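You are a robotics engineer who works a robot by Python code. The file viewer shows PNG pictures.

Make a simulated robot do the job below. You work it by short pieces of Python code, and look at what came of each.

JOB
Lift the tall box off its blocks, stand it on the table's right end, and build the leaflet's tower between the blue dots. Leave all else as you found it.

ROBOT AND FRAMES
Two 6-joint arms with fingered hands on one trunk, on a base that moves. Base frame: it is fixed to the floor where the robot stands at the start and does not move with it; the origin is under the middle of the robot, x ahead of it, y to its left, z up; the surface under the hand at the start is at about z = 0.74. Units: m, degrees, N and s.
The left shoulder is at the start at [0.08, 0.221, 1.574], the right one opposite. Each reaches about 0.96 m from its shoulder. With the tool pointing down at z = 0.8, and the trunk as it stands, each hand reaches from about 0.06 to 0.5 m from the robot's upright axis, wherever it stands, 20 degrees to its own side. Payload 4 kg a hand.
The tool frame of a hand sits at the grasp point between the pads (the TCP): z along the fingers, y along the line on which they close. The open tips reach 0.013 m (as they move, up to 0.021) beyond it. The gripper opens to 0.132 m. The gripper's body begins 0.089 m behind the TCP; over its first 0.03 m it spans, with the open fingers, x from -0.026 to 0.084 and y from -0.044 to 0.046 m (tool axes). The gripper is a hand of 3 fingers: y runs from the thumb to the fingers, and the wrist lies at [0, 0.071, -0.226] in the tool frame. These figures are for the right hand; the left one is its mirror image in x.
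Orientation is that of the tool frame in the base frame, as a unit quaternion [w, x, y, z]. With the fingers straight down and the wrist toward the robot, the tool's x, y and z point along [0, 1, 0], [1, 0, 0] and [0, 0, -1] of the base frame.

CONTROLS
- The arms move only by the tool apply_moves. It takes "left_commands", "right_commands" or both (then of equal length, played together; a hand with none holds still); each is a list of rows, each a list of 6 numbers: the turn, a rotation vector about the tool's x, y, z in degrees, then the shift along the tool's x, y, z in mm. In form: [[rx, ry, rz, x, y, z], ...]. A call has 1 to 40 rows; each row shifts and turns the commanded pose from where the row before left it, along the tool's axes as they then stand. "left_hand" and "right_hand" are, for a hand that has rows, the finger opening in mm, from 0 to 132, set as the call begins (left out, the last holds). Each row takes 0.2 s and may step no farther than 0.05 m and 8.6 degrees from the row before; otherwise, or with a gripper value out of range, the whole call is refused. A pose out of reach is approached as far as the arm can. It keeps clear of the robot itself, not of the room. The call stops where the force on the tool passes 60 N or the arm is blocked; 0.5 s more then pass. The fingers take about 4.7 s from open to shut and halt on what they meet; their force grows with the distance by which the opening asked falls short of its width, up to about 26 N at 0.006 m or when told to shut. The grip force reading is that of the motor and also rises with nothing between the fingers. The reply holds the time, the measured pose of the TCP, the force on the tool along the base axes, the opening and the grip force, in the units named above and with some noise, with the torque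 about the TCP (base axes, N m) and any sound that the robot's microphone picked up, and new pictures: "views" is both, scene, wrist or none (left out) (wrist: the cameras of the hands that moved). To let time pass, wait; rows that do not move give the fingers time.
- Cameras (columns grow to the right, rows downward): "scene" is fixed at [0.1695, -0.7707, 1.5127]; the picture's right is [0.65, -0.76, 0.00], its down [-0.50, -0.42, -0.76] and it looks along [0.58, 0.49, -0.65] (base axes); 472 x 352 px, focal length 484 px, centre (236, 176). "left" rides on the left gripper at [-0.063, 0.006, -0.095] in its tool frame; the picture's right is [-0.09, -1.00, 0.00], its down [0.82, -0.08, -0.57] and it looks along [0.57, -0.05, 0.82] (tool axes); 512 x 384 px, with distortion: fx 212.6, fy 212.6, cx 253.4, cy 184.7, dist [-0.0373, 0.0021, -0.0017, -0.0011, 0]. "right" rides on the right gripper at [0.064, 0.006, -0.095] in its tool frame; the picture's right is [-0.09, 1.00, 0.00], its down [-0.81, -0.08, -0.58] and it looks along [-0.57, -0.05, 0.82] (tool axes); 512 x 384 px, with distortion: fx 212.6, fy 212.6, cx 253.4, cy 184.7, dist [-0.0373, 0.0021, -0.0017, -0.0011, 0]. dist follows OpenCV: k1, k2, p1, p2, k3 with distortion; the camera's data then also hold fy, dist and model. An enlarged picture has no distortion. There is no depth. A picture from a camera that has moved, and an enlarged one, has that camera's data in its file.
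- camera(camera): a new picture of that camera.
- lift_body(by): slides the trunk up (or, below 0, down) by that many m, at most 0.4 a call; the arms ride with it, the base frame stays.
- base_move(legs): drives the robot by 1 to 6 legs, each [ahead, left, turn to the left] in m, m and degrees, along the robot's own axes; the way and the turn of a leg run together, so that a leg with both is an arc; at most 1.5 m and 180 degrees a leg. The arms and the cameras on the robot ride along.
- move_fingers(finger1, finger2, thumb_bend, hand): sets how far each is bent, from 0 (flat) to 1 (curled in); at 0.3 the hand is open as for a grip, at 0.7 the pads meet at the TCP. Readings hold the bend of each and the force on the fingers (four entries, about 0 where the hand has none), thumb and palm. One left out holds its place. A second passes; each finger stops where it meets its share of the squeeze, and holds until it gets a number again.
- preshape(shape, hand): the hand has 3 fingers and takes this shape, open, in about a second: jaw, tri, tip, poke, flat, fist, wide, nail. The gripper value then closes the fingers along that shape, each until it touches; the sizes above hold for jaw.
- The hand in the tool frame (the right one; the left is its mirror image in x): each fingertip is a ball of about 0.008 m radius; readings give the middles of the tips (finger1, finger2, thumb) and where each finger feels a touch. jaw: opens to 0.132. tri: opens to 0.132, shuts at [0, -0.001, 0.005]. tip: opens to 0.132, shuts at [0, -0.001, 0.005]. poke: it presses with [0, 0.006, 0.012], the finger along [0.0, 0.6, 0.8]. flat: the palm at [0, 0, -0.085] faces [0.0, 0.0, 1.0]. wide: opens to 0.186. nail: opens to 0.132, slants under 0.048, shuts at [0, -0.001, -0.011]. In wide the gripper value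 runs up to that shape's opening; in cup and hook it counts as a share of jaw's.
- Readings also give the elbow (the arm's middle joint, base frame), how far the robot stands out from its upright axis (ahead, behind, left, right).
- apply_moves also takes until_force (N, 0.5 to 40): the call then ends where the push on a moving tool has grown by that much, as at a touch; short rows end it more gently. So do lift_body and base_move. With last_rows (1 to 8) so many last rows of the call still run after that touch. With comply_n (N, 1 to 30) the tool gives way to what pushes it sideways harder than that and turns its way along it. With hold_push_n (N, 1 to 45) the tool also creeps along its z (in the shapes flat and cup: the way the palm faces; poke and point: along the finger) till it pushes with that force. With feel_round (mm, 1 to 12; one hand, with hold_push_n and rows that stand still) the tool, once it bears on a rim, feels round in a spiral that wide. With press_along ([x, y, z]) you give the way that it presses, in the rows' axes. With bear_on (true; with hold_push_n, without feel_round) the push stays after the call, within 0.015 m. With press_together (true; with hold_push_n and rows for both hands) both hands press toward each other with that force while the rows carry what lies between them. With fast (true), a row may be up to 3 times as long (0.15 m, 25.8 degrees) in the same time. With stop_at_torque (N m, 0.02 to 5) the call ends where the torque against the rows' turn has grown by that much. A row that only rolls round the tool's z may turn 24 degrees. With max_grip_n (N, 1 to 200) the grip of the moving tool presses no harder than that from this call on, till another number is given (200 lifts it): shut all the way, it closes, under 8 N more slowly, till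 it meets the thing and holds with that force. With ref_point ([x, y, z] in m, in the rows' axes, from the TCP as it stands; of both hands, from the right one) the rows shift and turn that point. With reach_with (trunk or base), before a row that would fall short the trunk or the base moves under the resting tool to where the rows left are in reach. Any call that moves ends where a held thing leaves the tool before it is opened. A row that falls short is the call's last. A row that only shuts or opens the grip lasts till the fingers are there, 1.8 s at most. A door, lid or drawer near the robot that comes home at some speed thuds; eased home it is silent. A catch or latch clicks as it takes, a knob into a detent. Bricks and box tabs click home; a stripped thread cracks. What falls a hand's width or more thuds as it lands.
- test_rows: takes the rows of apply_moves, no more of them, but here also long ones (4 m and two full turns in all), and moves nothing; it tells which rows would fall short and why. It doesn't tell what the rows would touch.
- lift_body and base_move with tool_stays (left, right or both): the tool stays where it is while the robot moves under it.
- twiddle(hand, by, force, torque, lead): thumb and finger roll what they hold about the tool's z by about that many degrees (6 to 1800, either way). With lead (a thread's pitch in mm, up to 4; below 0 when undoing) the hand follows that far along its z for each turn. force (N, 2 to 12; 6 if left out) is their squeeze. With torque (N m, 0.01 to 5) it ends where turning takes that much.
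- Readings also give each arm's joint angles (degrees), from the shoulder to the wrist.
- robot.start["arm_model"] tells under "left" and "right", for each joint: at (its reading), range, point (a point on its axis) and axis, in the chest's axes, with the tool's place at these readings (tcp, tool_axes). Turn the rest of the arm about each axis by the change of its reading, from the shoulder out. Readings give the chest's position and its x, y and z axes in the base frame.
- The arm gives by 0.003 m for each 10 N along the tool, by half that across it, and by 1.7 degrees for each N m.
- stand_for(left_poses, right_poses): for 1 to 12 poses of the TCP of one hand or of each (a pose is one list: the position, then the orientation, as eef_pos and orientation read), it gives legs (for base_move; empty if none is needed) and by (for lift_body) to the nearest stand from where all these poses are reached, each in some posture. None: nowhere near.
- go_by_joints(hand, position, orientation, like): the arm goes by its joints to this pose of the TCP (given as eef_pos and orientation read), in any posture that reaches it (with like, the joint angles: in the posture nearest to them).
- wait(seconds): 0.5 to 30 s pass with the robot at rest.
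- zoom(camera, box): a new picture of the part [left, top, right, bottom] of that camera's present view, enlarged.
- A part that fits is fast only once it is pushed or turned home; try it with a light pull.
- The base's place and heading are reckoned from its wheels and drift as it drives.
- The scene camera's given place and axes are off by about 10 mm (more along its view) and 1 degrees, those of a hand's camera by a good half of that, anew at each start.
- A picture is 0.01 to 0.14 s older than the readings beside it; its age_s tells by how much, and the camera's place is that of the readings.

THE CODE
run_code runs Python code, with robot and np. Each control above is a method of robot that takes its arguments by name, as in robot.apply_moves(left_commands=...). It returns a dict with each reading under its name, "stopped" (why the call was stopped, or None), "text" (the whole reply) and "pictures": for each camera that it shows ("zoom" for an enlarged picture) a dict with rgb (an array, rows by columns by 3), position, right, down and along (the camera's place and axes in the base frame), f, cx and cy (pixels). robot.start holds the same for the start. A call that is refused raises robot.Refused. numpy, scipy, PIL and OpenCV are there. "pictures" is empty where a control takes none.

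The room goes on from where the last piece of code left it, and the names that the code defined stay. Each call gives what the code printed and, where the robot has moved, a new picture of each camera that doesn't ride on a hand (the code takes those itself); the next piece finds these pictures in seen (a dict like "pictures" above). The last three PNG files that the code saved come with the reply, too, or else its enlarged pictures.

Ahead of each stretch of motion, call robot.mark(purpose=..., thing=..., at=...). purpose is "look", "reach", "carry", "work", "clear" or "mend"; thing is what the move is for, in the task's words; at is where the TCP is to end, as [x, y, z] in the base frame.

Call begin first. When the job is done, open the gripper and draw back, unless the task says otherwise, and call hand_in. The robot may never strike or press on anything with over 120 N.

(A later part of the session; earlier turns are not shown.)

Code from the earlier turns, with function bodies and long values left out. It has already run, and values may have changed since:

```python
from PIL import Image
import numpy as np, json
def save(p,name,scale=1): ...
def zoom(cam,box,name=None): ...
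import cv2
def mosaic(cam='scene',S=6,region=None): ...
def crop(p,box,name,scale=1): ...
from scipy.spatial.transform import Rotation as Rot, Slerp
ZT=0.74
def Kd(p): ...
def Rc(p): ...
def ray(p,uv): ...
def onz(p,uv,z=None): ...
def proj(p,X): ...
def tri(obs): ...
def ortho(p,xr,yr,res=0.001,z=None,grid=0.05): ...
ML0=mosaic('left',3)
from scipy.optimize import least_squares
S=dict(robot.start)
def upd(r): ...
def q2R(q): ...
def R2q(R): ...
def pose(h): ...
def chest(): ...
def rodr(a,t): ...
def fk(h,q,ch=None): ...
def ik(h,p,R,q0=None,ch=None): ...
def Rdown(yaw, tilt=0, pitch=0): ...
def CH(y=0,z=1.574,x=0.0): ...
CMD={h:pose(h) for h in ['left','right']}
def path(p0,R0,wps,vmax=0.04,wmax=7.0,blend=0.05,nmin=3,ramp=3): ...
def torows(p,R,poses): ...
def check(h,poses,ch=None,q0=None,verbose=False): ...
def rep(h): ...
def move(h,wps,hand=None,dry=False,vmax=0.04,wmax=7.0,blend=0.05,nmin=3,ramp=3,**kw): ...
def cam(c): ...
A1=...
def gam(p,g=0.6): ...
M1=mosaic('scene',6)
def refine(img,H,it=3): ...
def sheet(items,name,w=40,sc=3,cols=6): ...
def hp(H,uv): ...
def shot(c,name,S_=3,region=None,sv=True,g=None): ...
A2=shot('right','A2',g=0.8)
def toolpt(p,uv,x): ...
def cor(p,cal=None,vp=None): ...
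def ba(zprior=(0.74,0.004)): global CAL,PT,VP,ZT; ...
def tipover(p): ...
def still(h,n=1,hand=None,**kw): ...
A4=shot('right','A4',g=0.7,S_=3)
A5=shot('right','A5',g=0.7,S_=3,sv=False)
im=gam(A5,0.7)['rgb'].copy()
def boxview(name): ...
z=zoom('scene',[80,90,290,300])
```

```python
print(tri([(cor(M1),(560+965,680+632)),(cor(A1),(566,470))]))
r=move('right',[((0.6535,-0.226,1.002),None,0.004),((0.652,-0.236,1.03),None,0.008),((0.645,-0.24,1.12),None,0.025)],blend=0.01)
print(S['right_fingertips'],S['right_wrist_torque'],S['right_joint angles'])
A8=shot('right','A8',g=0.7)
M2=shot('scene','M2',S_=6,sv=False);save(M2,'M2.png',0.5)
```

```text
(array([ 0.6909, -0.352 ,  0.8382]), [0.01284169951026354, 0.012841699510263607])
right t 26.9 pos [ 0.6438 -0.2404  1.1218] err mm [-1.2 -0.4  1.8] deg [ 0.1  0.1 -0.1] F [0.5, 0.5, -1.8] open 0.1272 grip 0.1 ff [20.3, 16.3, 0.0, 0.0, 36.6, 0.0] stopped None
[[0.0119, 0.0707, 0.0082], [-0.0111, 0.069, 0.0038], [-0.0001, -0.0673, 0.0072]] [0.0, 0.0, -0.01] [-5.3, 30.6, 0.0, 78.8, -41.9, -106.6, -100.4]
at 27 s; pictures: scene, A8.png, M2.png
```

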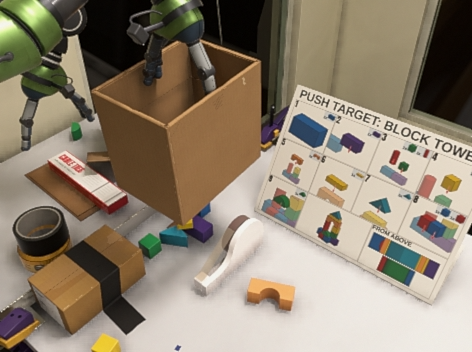

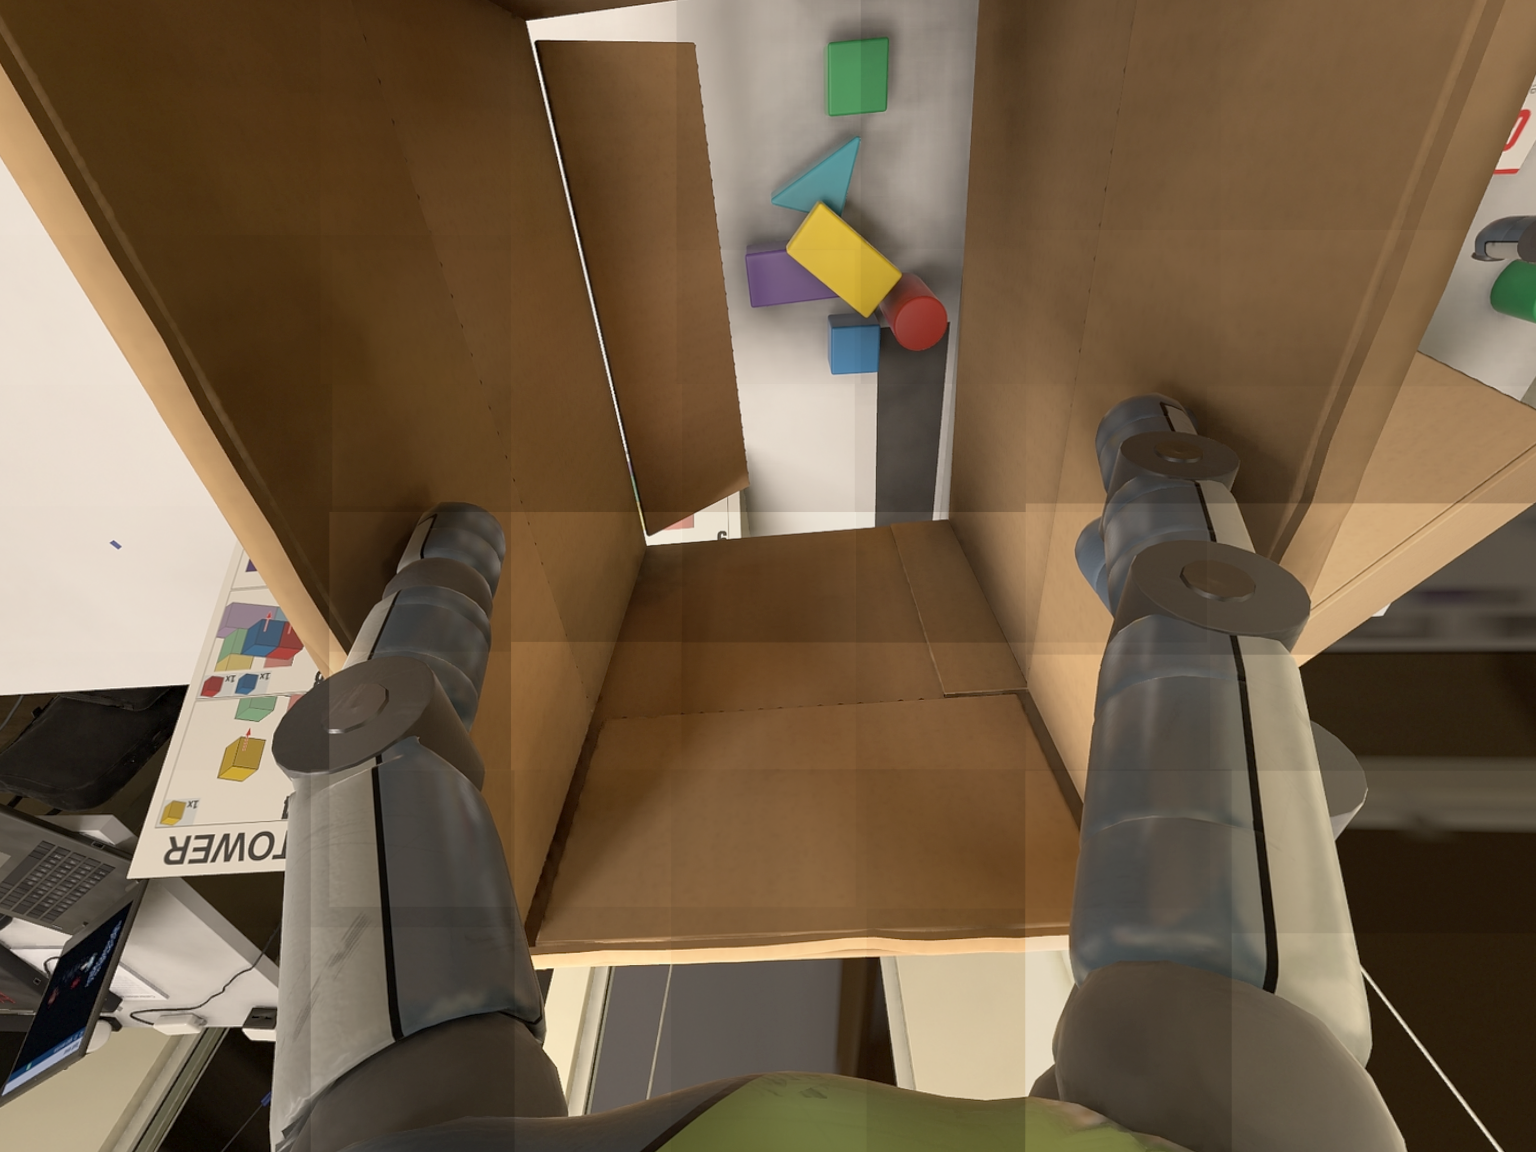

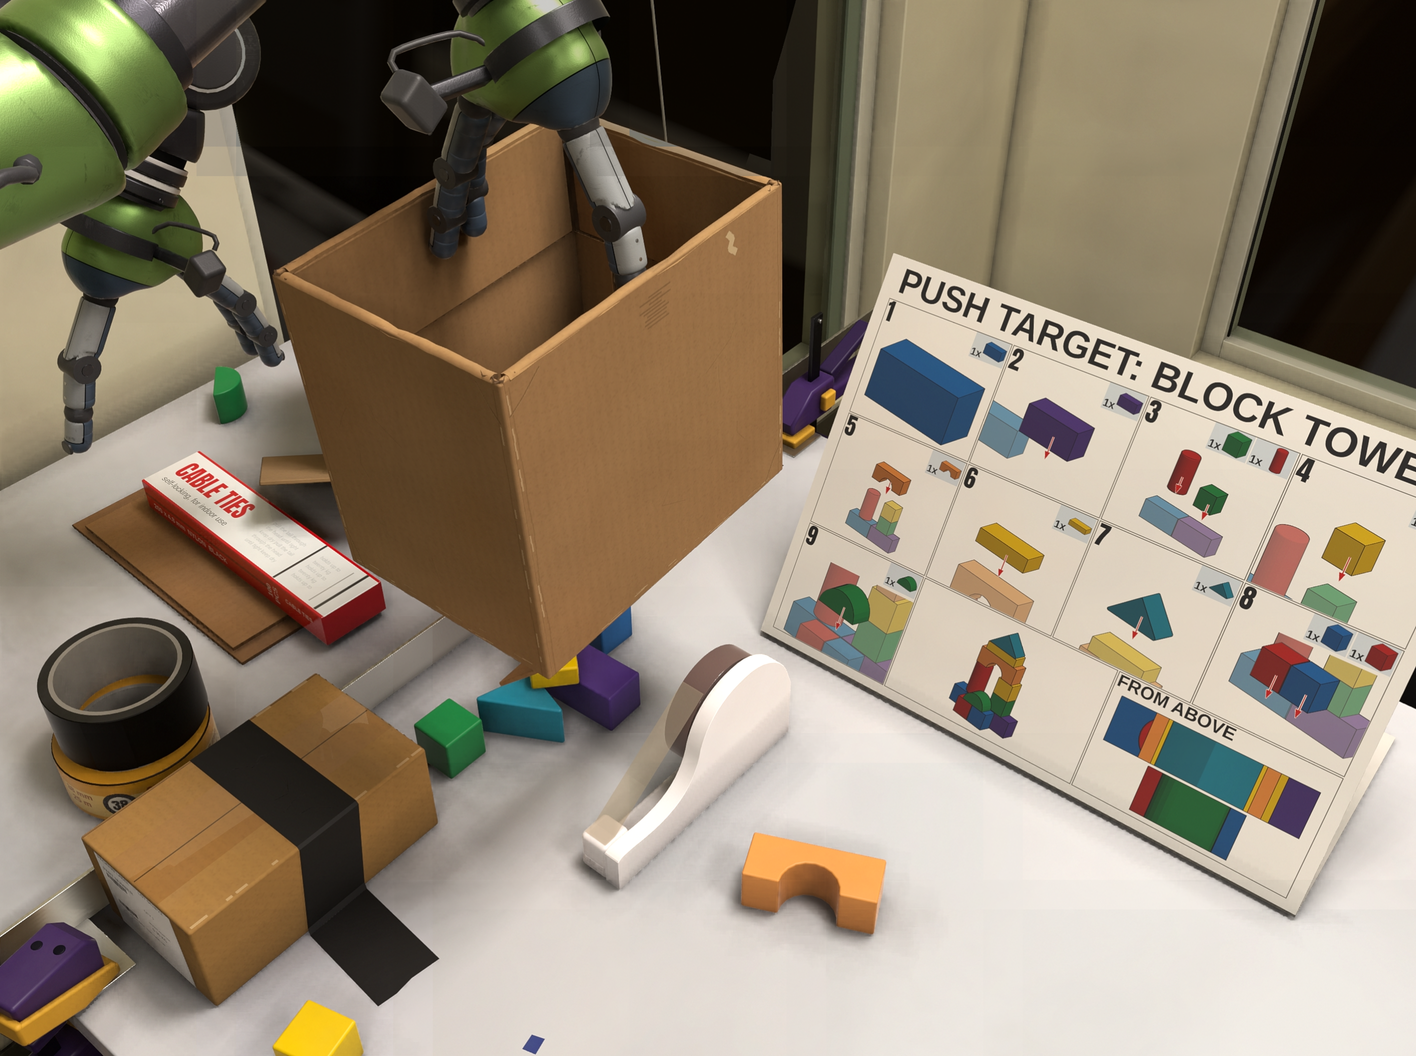

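```python
print('fence far end',tri([(cor(A1),(948,888)),(cor(A2),(911,928))]),onz(cor(A1),(948,888),0.76))
print('green thing',onz(cor(A8),(1515,290),0.76),onz(cor(A8),(1515,290),0.85),'half',tri([(cor(ML0),(480,655)),(cor(M2),(458,790))]))
print('dot3',onz(cor(A8),(115,545)),onz(cor(A1),(104,660)))
print('carton top',tri([(cor(M1),(610,526)),(cor(A4),(1452,1120))]),tri([(cor(M1),(1078,455)),(cor(A4),(1452,1120))]))
print('blue',onz(cor(ML0),[(1033,562),(1060,515)]),onz(cor(ML0),[(1088,548),(1057,598)],ZT+0.033))
for bx,by in [(0,-0.27),(0.06,-0.27),(0.06,-0.3),(0,-0.33)]:
  for zc in [1.574,1.5]:
    for p in [(0.47,-1.03,1.05),(0.47,-1.03,0.915)]:
        q,e=ik('right',np.array(p),Rdown(90),ch=CH(by,zc,bx));print(bx,by,zc,p,q.round(0),round(e,1))
crop(gam(M2,0.7),(0,1600,700,2112),'c.png',1.5)
z=zoom('left',[400,0,512,170]);save(gam(z,0.5),'z.png',2)
```

```text
fence far end (array([ 1.3382, -0.0746,  0.7399]), [2.533706138723913e-05, 2.5337061387190603e-05]) [ 1.2977 -0.0821  0.76  ]
green thing [0.7095 0.2716 0.76  ] [0.6833 0.1727 0.85  ] half (array([0.7181, 0.2977, 0.7523]), [0.001174906746062618, 0.0011749067460625506])
dot3 [ 0.8759 -0.8561  0.7353] [ 0.8769 -0.8559  0.7353]
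carton top (array([ 0.5958, -0.1395,  1.0577]), [0.05592250170651803, 0.055922501706518156]) (array([0.8723, 0.0182, 0.9592]), [0.0005776893528916965, 0.0005776893528918236])
blue [[0.391  0.208  0.7353]
 [0.3869 0.1753 0.7353]] [[0.3852 0.1751 0.7683]
 [0.3893 0.2085 0.7683]]
0 -0.27 1.574 (0.47, -1.03, 1.05) [  50.   40.    0.   51.  -28.  -61. -133.] 0.0
0 -0.27 1.574 (0.47, -1.03, 0.915) [  51.   48.    0.   12.  -47.  -32. -106.] 22.7
0 -0.27 1.5 (0.47, -1.03, 1.05) [  50.   40.    0.   63.  -26.  -72. -139.] 0.0
0 -0.27 1.5 (0.47, -1.03, 0.915) [  50.   44.    0.   33.  -33.  -49. -124.] 0.0
0.06 -0.27 1.574 (0.47, -1.03, 1.05) [  55.   32.    0.   64.  -24.  -64. -141.] 0.0
0.06 -0.27 1.574 (0.47, -1.03, 0.915) [  55.   44.    0.   18.  -40.  -35. -117.] 0.0
0.06 -0.27 1.5 (0.47, -1.03, 1.05) [  55.   33.    0.   74.  -23.  -74. -145.] 0.0
0.06 -0.27 1.5 (0.47, -1.03, 0.915) [  55.   33.    0.   52.  -27.  -54. -135.] 0.0
0.06 -0.3 1.574 (0.47, -1.03, 1.05) [  53.   27.    0.   72.  -25.  -67. -140.] 0.0
0.06 -0.3 1.574 (0.47, -1.03, 0.915) [  53.   33.    0.   39.  -34.  -44. -124.] 0.0
0.06 -0.3 1.5 (0.47, -1.03, 1.05) [  53.   29.    0.   81.  -23.  -78. -145.] 0.0
0.06 -0.3 1.5 (0.47, -1.03, 0.915) [  53.   28.    0.   61.  -27.  -58. -135.] 0.0
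0 -0.33 1.574 (0.47, -1.03, 1.05) [  46.   30.    0.   67.  -29.  -69. -133.] 0.0
0 -0.33 1.574 (0.47, -1.03, 0.915) [  46.   39.    0.   29.  -40.  -44. -113.] 0.0
0 -0.33 1.5 (0.47, -1.03, 1.05) [  46.   32.    0.   77.  -27.  -79. -138.] 0.0
0 -0.33 1.5 (0.47, -1.03, 0.915) [  46.   31.    0.   55.  -31.  -59. -127.] 0.0
at 27 s; pictures: c.png, z.png
```

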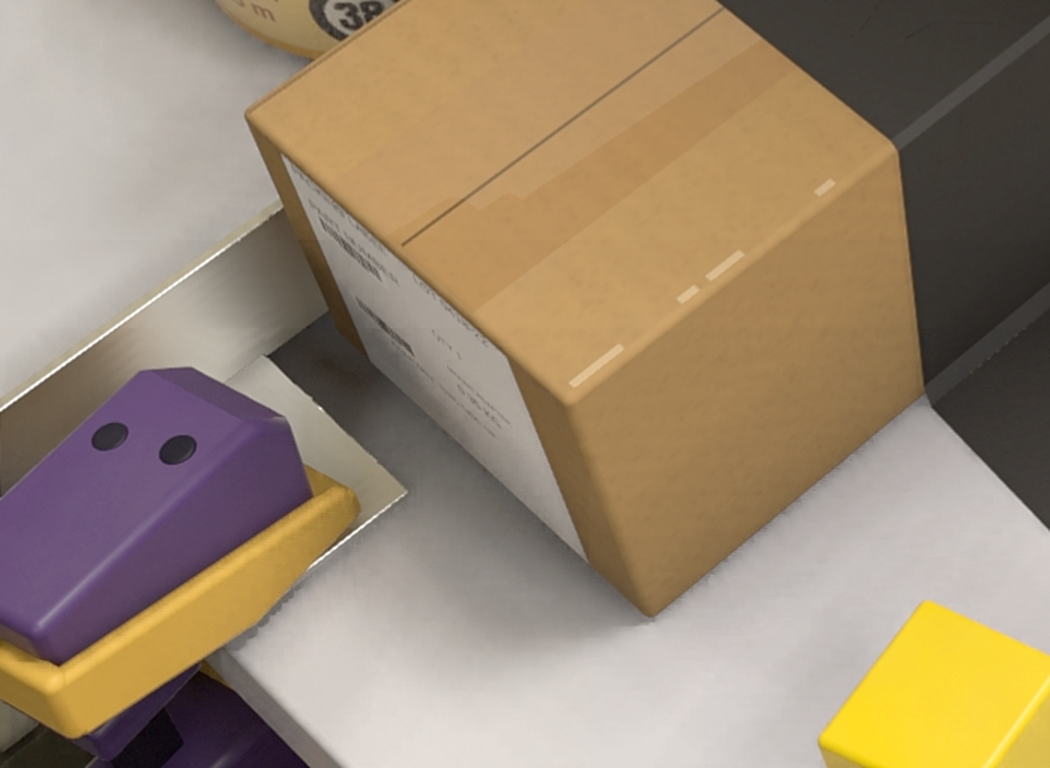

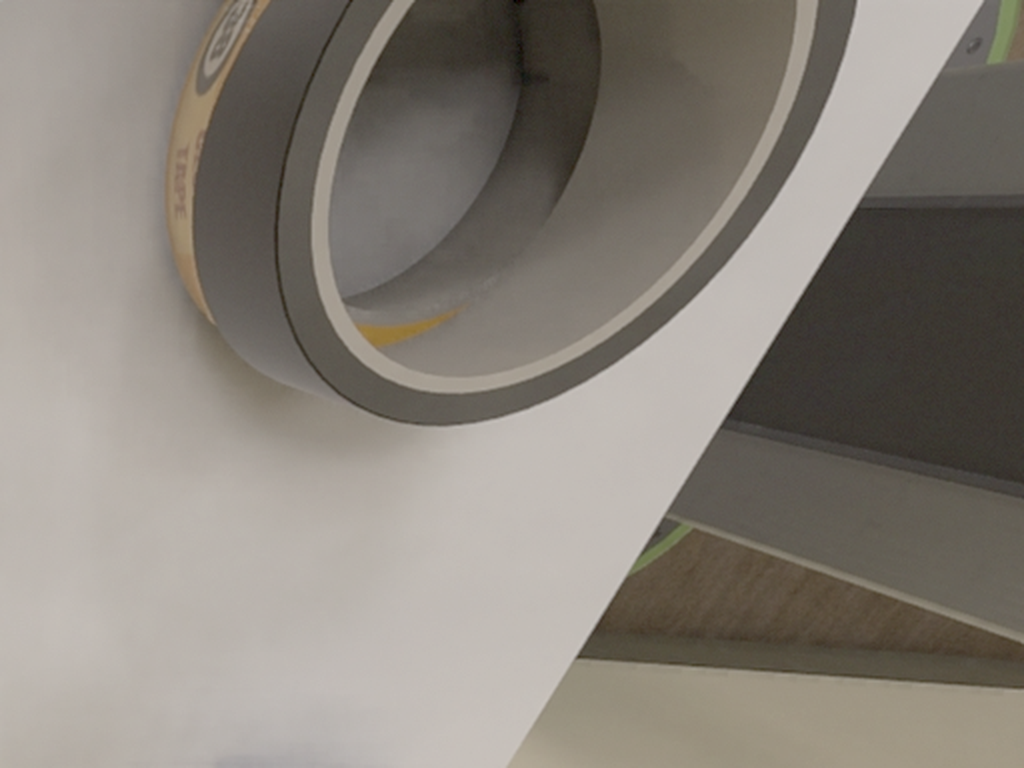

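```python
for z_ in [0.9,0.96,1.0]:
    X=onz(cor(M1),(610,526),z_);print(X,proj(cor(ML0),X),proj(cor(A2),X))
print(PT['flap3'],PT['flap'])
print(tri([(cor(M1),(1078,455)),(cor(A4),(1452,1120))]), onz(cor(A4),(1452,1120),0.96))
print(robot.test_rows(left_commands=torows(*CMD['left'],[(np.array([x,0.0,0.8]),CMD['left'][1]) for x in (0.3,0.2,0.15,0.1,0.05,0.0)]))['text'])
```

```text
[0.7725 0.2098 0.9   ] [[121.1478 755.7037]] [[1864.4534  634.6833]]
[0.7134 0.1143 0.96  ] [[-51.7056 714.1202]] [[2016.858   636.0109]]
[0.6741 0.0507 1.    ] [[-534.227   598.0396]] [[2242.0894  637.973 ]]
[0.6684 0.0364 0.8141] [0.613  0.0791 0.8208]
(array([0.8723, 0.0182, 0.9592]), [0.0005776893528916965, 0.0005776893528918236]) [0.8676 0.0141 0.96  ]
left hand would fall short: row 6 (row 6: the arm would meet the robot's body; short by 0.031 m and 0.0 degrees; no clear posture reaches the last pose from here; it does with the base -0.071 m ahead and 0.071 to the left; with reach_with the robot looks for a place from which the rows are in reach)
left fingertips at the last pose, as now bent (base frame): [[0.072, -0.011, 0.796], [0.072, 0.013, 0.796], [-0.077, 0.001, 0.797]]
at 27 s; pictures: scene
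```

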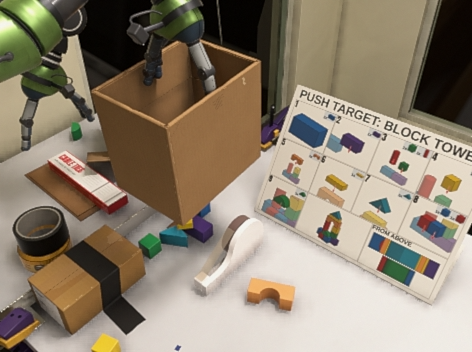

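```python
def Tb():
    x,y,a=S['robot x, y, heading'];return np.array([x,y,0]),Rot.from_euler('z',a,degrees=True).as_matrix()
robot.mark(purpose='carry',thing='tall box',at=[0.47,-1.04,0.915])
r=upd(robot.base_move(legs=[[0.06,-0.30,0]]));print(r['text'])
CMD={h:pose(h) for h in ['left','right']}
print({k:v for k,v in r['pictures']['scene'].items() if k!='rgb'})
L1=shot('left','L1',g=0.8);A9=shot('right','A9',g=0.8,S_=2)
```

```text
t: 34.8
left_eef_pos: [0.622, -0.228, 0.9417]
left_orientation: [-0.001, 0.707, 0.707, -0.001]
left_contact_force: [0.0, -0.1, 0.6]
left_wrist_torque: [-0.02, 0.03, -0.03]
left_opening: 0.1317
left_grasp_force: 0.0
left_shape: jaw
left_bend: [0.3, 0.3, 0.3]
left_finger forces: [0.0, 0.1, 0.0, 0.0, 0.0, 0.0]
left_fingertips: [[-0.0121, 0.0737, 0.004], [0.012, 0.0736, 0.0057], [-0.0005, -0.0746, 0.0038]]
left_joint angles: [-15.2, 35.3, 0.0, 40.5, 10.6, -114.3, 16.2]
left_elbow: [0.3785, -0.1441, 1.2901]
right_eef_pos: [0.702, -0.5387, 1.1209]
right_orientation: [-0.001, -0.02, 1.0, 0.0]
right_contact_force: [-0.5, 0.2, -0.5]
right_wrist_torque: [-0.01, -0.01, -0.01]
right_opening: 0.1302
right_grasp_force: 0.1
right_shape: wide
right_bend: [0.33, 0.33, 0.3]
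right_finger forces: [14.7, 18.3, 0.0, 0.1, 33.1, 0.1]
right_fingertips: [[0.0119, 0.0685, 0.009], [-0.0119, 0.0688, 0.006], [0.0, -0.0689, 0.0071]]
right_touch: [[0.0124, 0.0762, 0.0117], [-0.011, 0.0757, 0.006], [-0.0013, -0.0774, 0.0045]]
right_joint angles: [-5.4, 30.5, 0.0, 78.9, -41.9, -106.6, -100.4]
right_elbow: [0.361, -0.5008, 1.2721]
trunk travel left (down, up): [-0.826, 0.014]
robot x, y, heading: [0.0581, -0.3048, 0.1]
stands out: [0.695, 0.29, 0.311, 0.318]
chest position: [0.0649, -0.2977, 1.5728]
chest axes: [[1.0, -0.0007, -0.003], [0.0007, 1.0, -0.0013], [0.003, 0.0013, 1.0]]
{'position': array([ 0.1695, -0.7707,  1.5127]), 'right': array([ 0.646 , -0.7633,  0.    ]), 'down': array([-0.4965, -0.4202, -0.7596]), 'along': array([ 0.5798,  0.4907, -0.6504]), 'f': 483.6, 'cx': 236.0, 'cy': 176.0, 'age_s': 0.054}
at 36 s; pictures: scene, L1.png, A9.png
```

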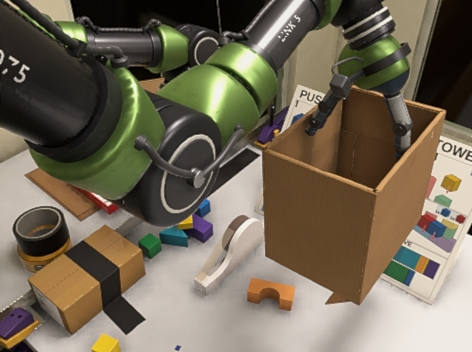

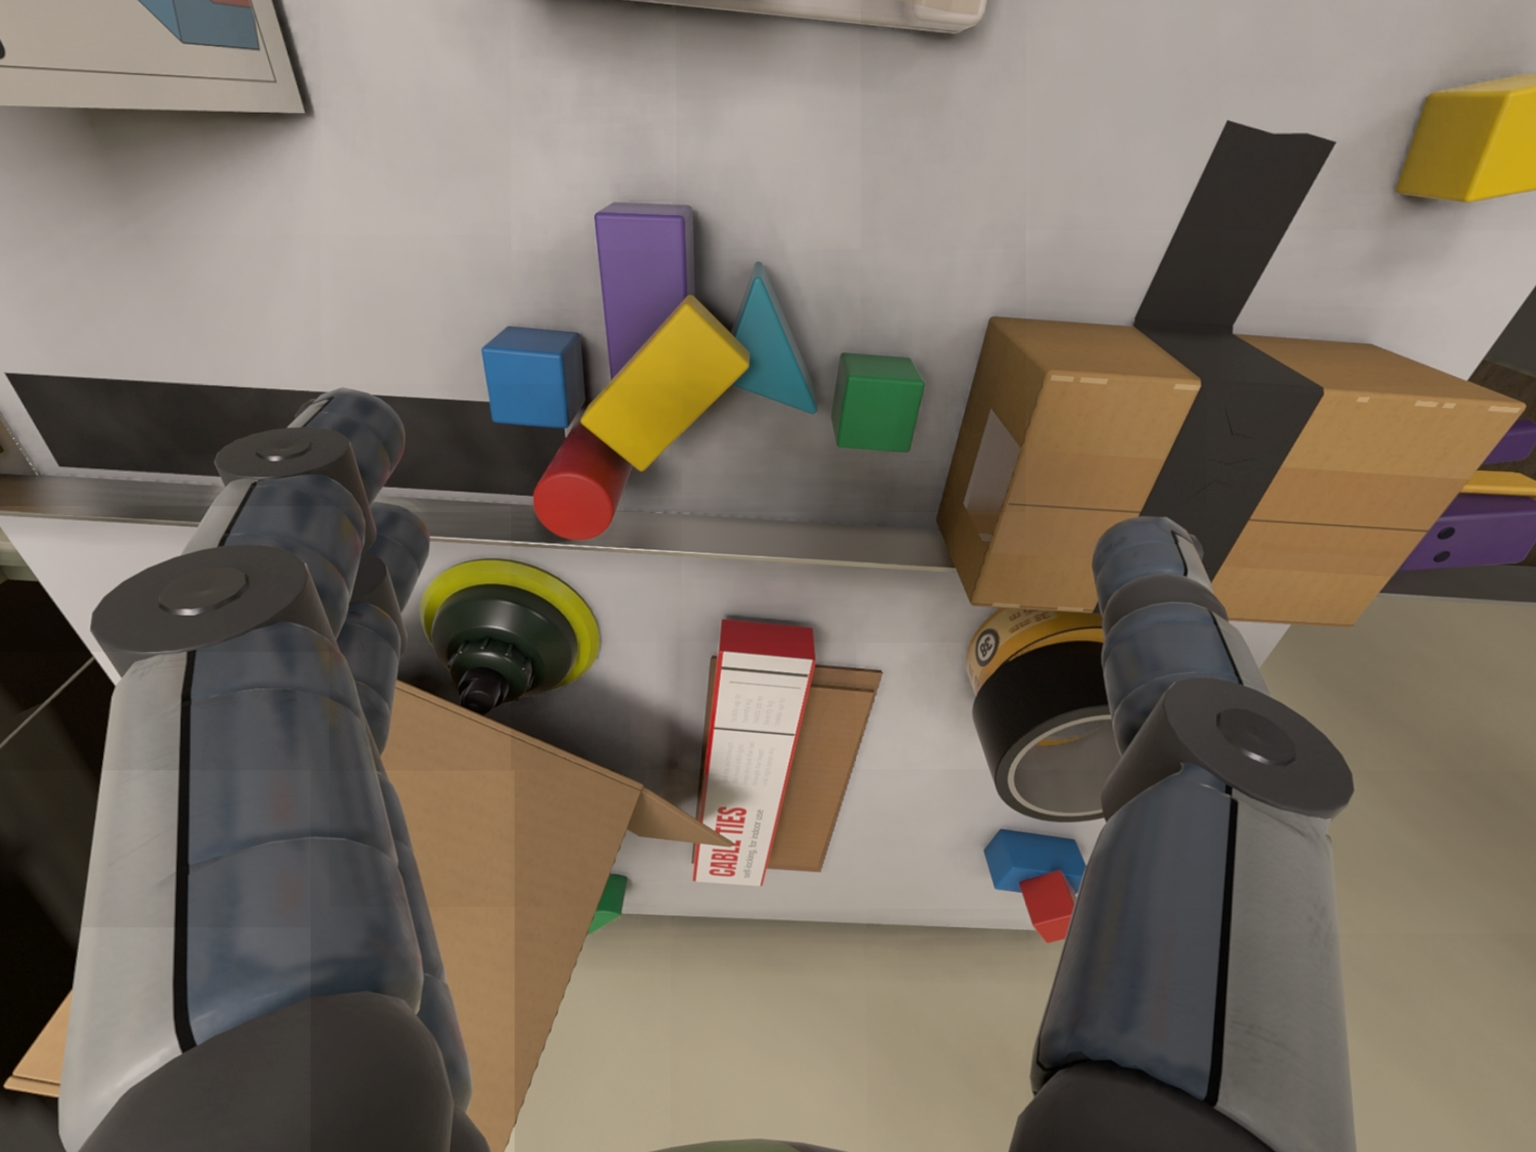

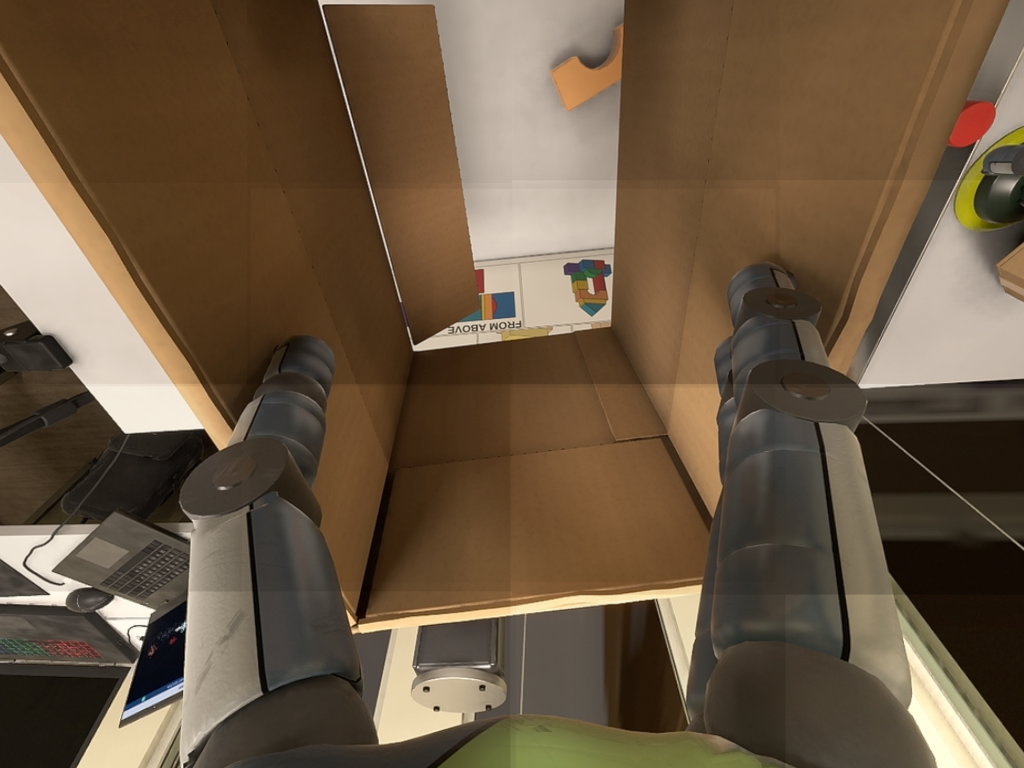

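```python
wp=[((0.58,-0.76,1.09),Rdown(90),0.03),((0.48,-1.015,1.0),Rdown(89),0.03)]
move('right',wp,dry=True,blend=0.15,ramp=4)
r=move('right',wp,blend=0.15,ramp=4)
A10=shot('right','A10',g=0.8,S_=3)
M3=shot('scene','M3',S_=6,sv=False);save(M3,'M3.png',0.5)
```

```text
22 rows; worst 0.0 [  -5.   16.    0.   64.  -42. -106. -133.] [  51.   31.    0.   94.  -28.  -61. -101.] maxstep [3. 2. 0. 4. 1. 3. 2.]
every row is in reach
right fingertips at the last pose, as now bent (base frame): [[0.47, -0.946, 0.989], [0.494, -0.946, 0.99], [0.479, -1.083, 0.991]]
right t 41.7 pos [ 0.4799 -1.0161  0.9993] err mm [-0.1 -1.1 -0.7] deg [ 0.3  0.1 -0. ] F [0.1, 0.8, -1.0] open 0.1265 grip 0.0 ff [23.7, 9.8, 0.0, 0.0, 33.4, 0.0] stopped None
at 42 s; pictures: scene, A10.png, M3.png
```

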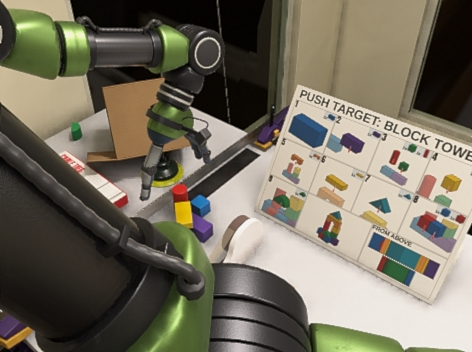

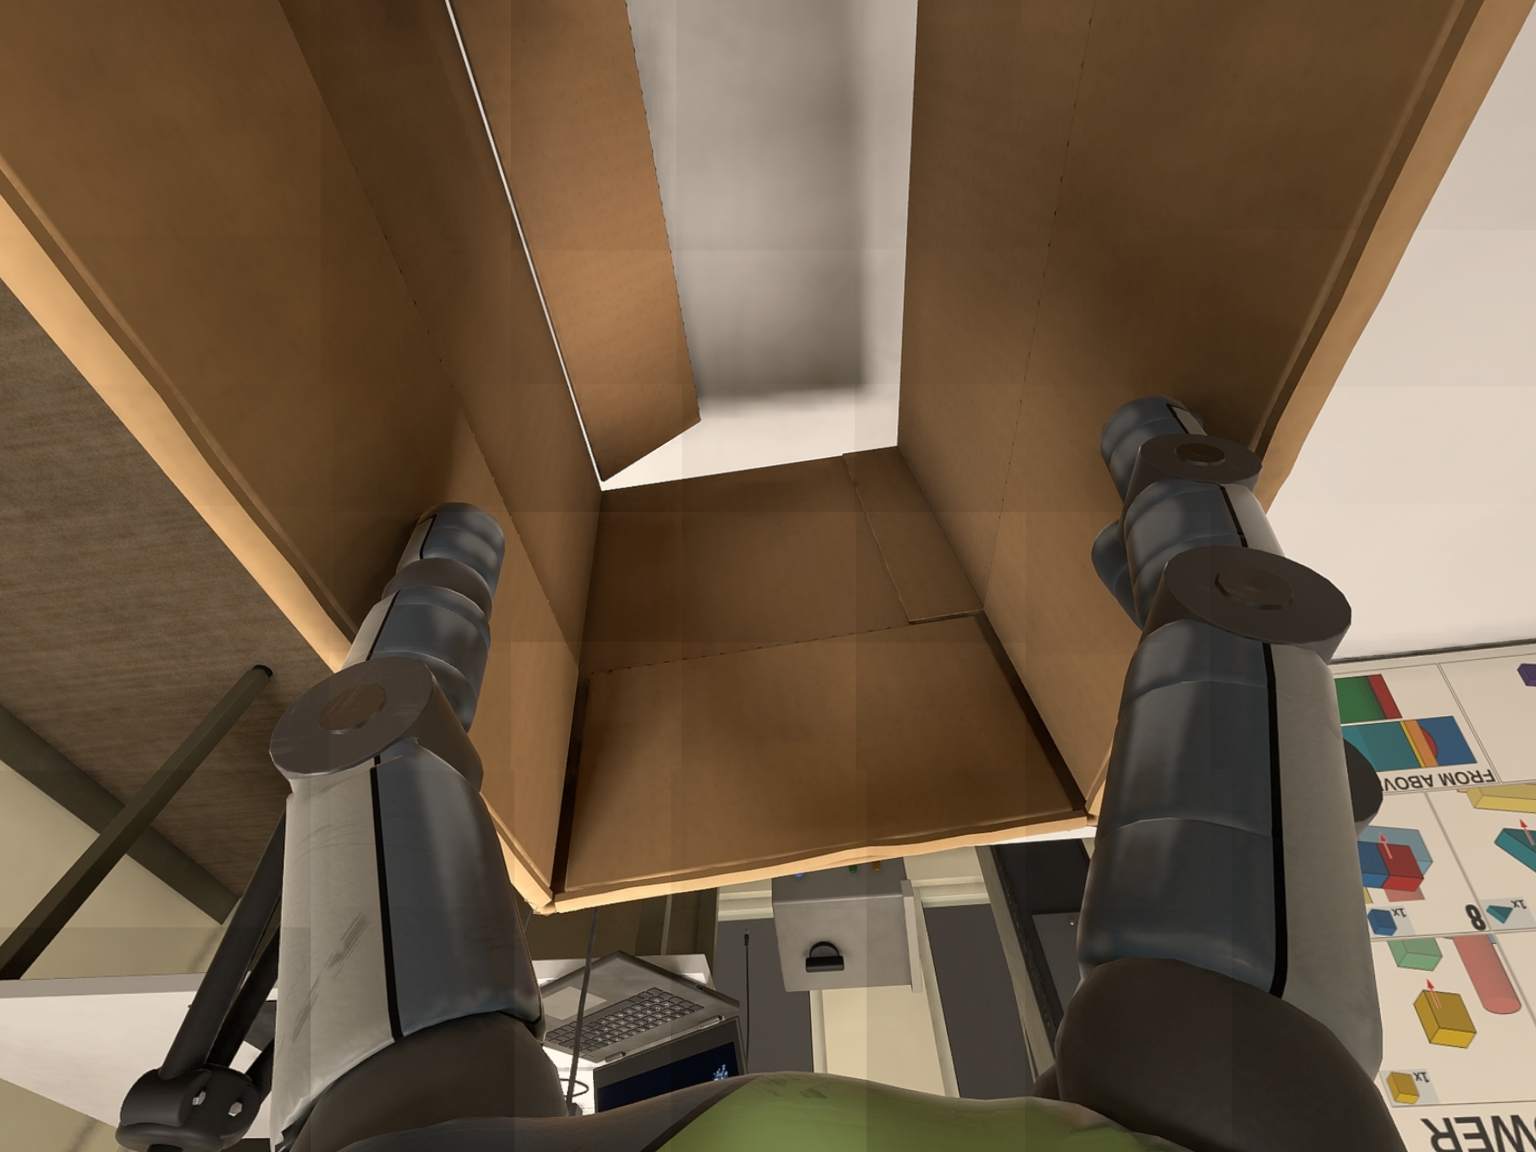

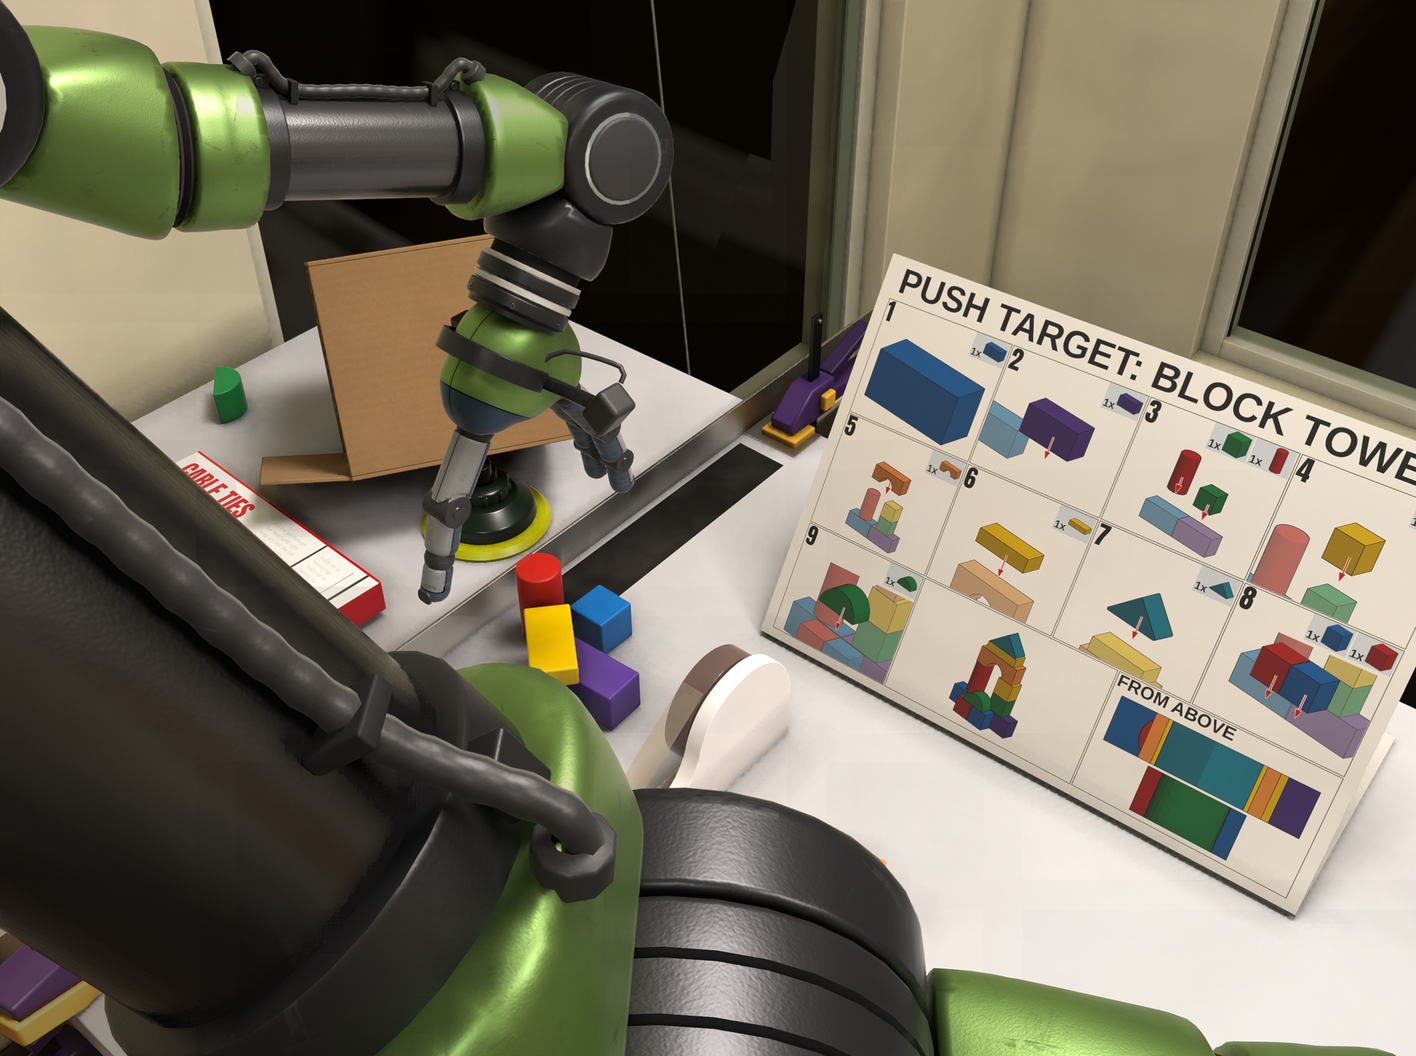

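```python
def onplane(p,uv,P_,n):
    v=ray(p,uv);o=np.array(p['position']);t=((P_-o)@n)/(v@n);return o+v*t[:,None]
n=np.array([np.cos(np.radians(2.45)),np.sin(np.radians(2.45)),0])
Xb=onplane(cor(A2),[(650,474),(917,452),(570,757),(902,584),(971,580),(866,455),(1036,733)],np.array([0.7625,-0.196,0.9]),n);print(Xb)
uv=np.array([(602,490),(898,446),(553,893),(910,623),(984,610),(843,454),(1087,815)])
g0=np.array([0.6525,-0.2002,0.915]);q=cor(A10)
def f(x): return np.r_[(proj(q,Rot.from_rotvec(x[3:]).apply(Xb-g0)+pose('right')[0]+x[:3])-uv).ravel(),x[:3]/0.01]
s=least_squares(f,np.zeros(6),x_scale=0.001);print(s.x[:3],np.degrees(s.x[3:]),s.fun.round(1));bx_=s.x
cn=np.array([[a,b,c] for a in(-0.113,0.113) for b in(-0.083,0.083) for c in[-0.179]])
print(Rot.from_rotvec(s.x[3:]).apply(cn)+pose('right')[0]+s.x[:3])
print(proj(q,[PT['L0'],PT['L1'],PT['L4']]))
```

```text
[[ 0.766  -0.2771  0.7325]
 [ 0.759  -0.1149  0.7345]
 [ 0.7658 -0.2743  0.9416]
 [ 0.7604 -0.1458  0.8596]
 [ 0.7591 -0.1162  0.8604]
 [ 0.7603 -0.1449  0.7326]
 [ 0.7591 -0.1169  0.9434]]
[ 0.0003  0.0017 -0.0174] [-5.8302  5.3562 -2.3226] [-0.1  0.   1.   0.4  0.1  0.3 -1.8 -0.9 -0.3  2.   0.4 -1.   0.7 -0.8  0.   0.2 -1.7]
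[[ 0.3477 -1.1096  0.8235]
 [ 0.3537 -0.9446  0.8063]
 [ 0.5726 -1.1199  0.8029]
 [ 0.5785 -0.9548  0.7857]]
[[1449.213   714.7192]
 [1377.5875  672.9311]
 [1399.0502  716.5661]]
at 42 s; pictures: none, as the robot has not moved
```

```python
Rl=Rot.from_rotvec([np.radians(5.7),np.radians(-5.4),0]).as_matrix()@CMD['right'][1]
r=move('right',[((0.48,-1.02,0.98),Rl,0.012),((0.48,-1.036,0.942),Rl,0.012)],wmax=3,blend=0.02)
r=move('right',[((0.48,-1.037,0.924),Rl,0.003)],until_force=5)
A11=shot('right','A11',g=0.8,S_=3)
```

```text
right t 44.1 pos [ 0.4809 -1.0368  0.9404] err mm [ 0.9 -0.8 -1.6] deg [ 0.7 -0.2  0.1] F [-0.9, 0.8, 1.6] open 0.1274 grip 0.0 ff [9.9, 19.1, 0.1, 0.0, 29.6, 0.0] stopped None
right t 45.9 pos [ 0.4817 -1.0387  0.9385] err mm [ 1.7 -1.7 14.5] deg [1.  0.2 0. ] F [-1.1, 0.3, 2.0] open 0.1315 grip 0.1 ff [22.3, 13.9, 0.0, 0.0, 36.3, 0.1] stopped stopped in row 5 (right hand): the force on the tool changed by as much as was asked; the commanded pose now lies on the row's line, as far along as the tool got
at 46 s; pictures: scene, A11.png
```

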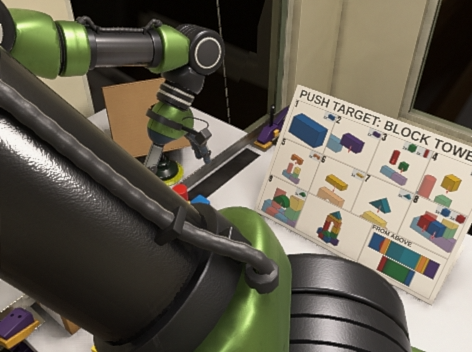

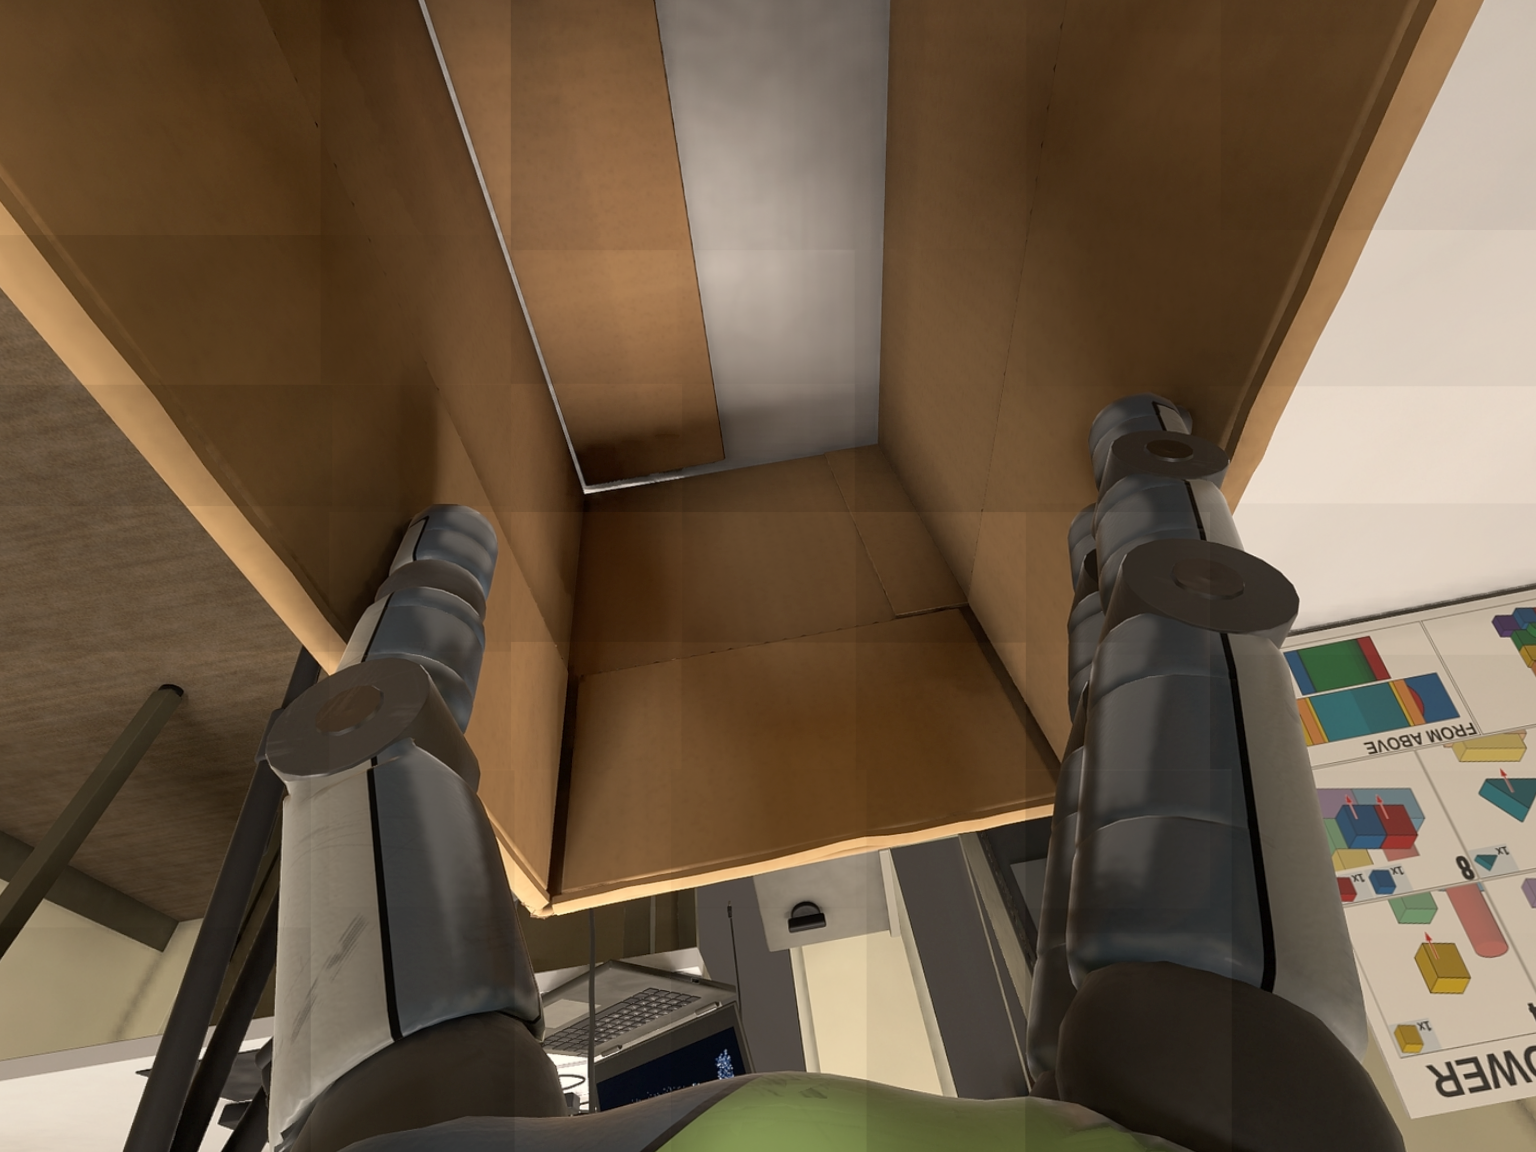

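```python
robot.mark(purpose='clear',thing='tall box',at=[0.48,-1.03,1.01])
still('right',1,hand=112)
r=move('right',[((0.48,-1.03,1.01),Rdown(89))],hand=90,nmin=4)
A12=shot('right','A12',g=0.8,S_=3)
```

```text
right t 47.2 pos [ 0.4813 -1.0371  0.9375] err mm [-0.4  1.6 -1. ] deg [-0.6 -0.2 -0. ] F [-0.1, -0.4, -0.5] open 0.1138 grip 0.1 ff [0.0, 0.0, 0.0, 0.0, 0.1, 0.0] stopped None
right t 48.8 pos [ 0.4797 -1.0278  1.0094] err mm [-0.3  2.2 -0.6] deg [-0.9 -0.3  0.1] F [-0.1, -0.4, -0.3] open 0.0913 grip 0.0 ff [0.1, 0.0, 0.0, 0.0, 0.1, 0.0] stopped None
at 49 s; pictures: scene, A12.png
```

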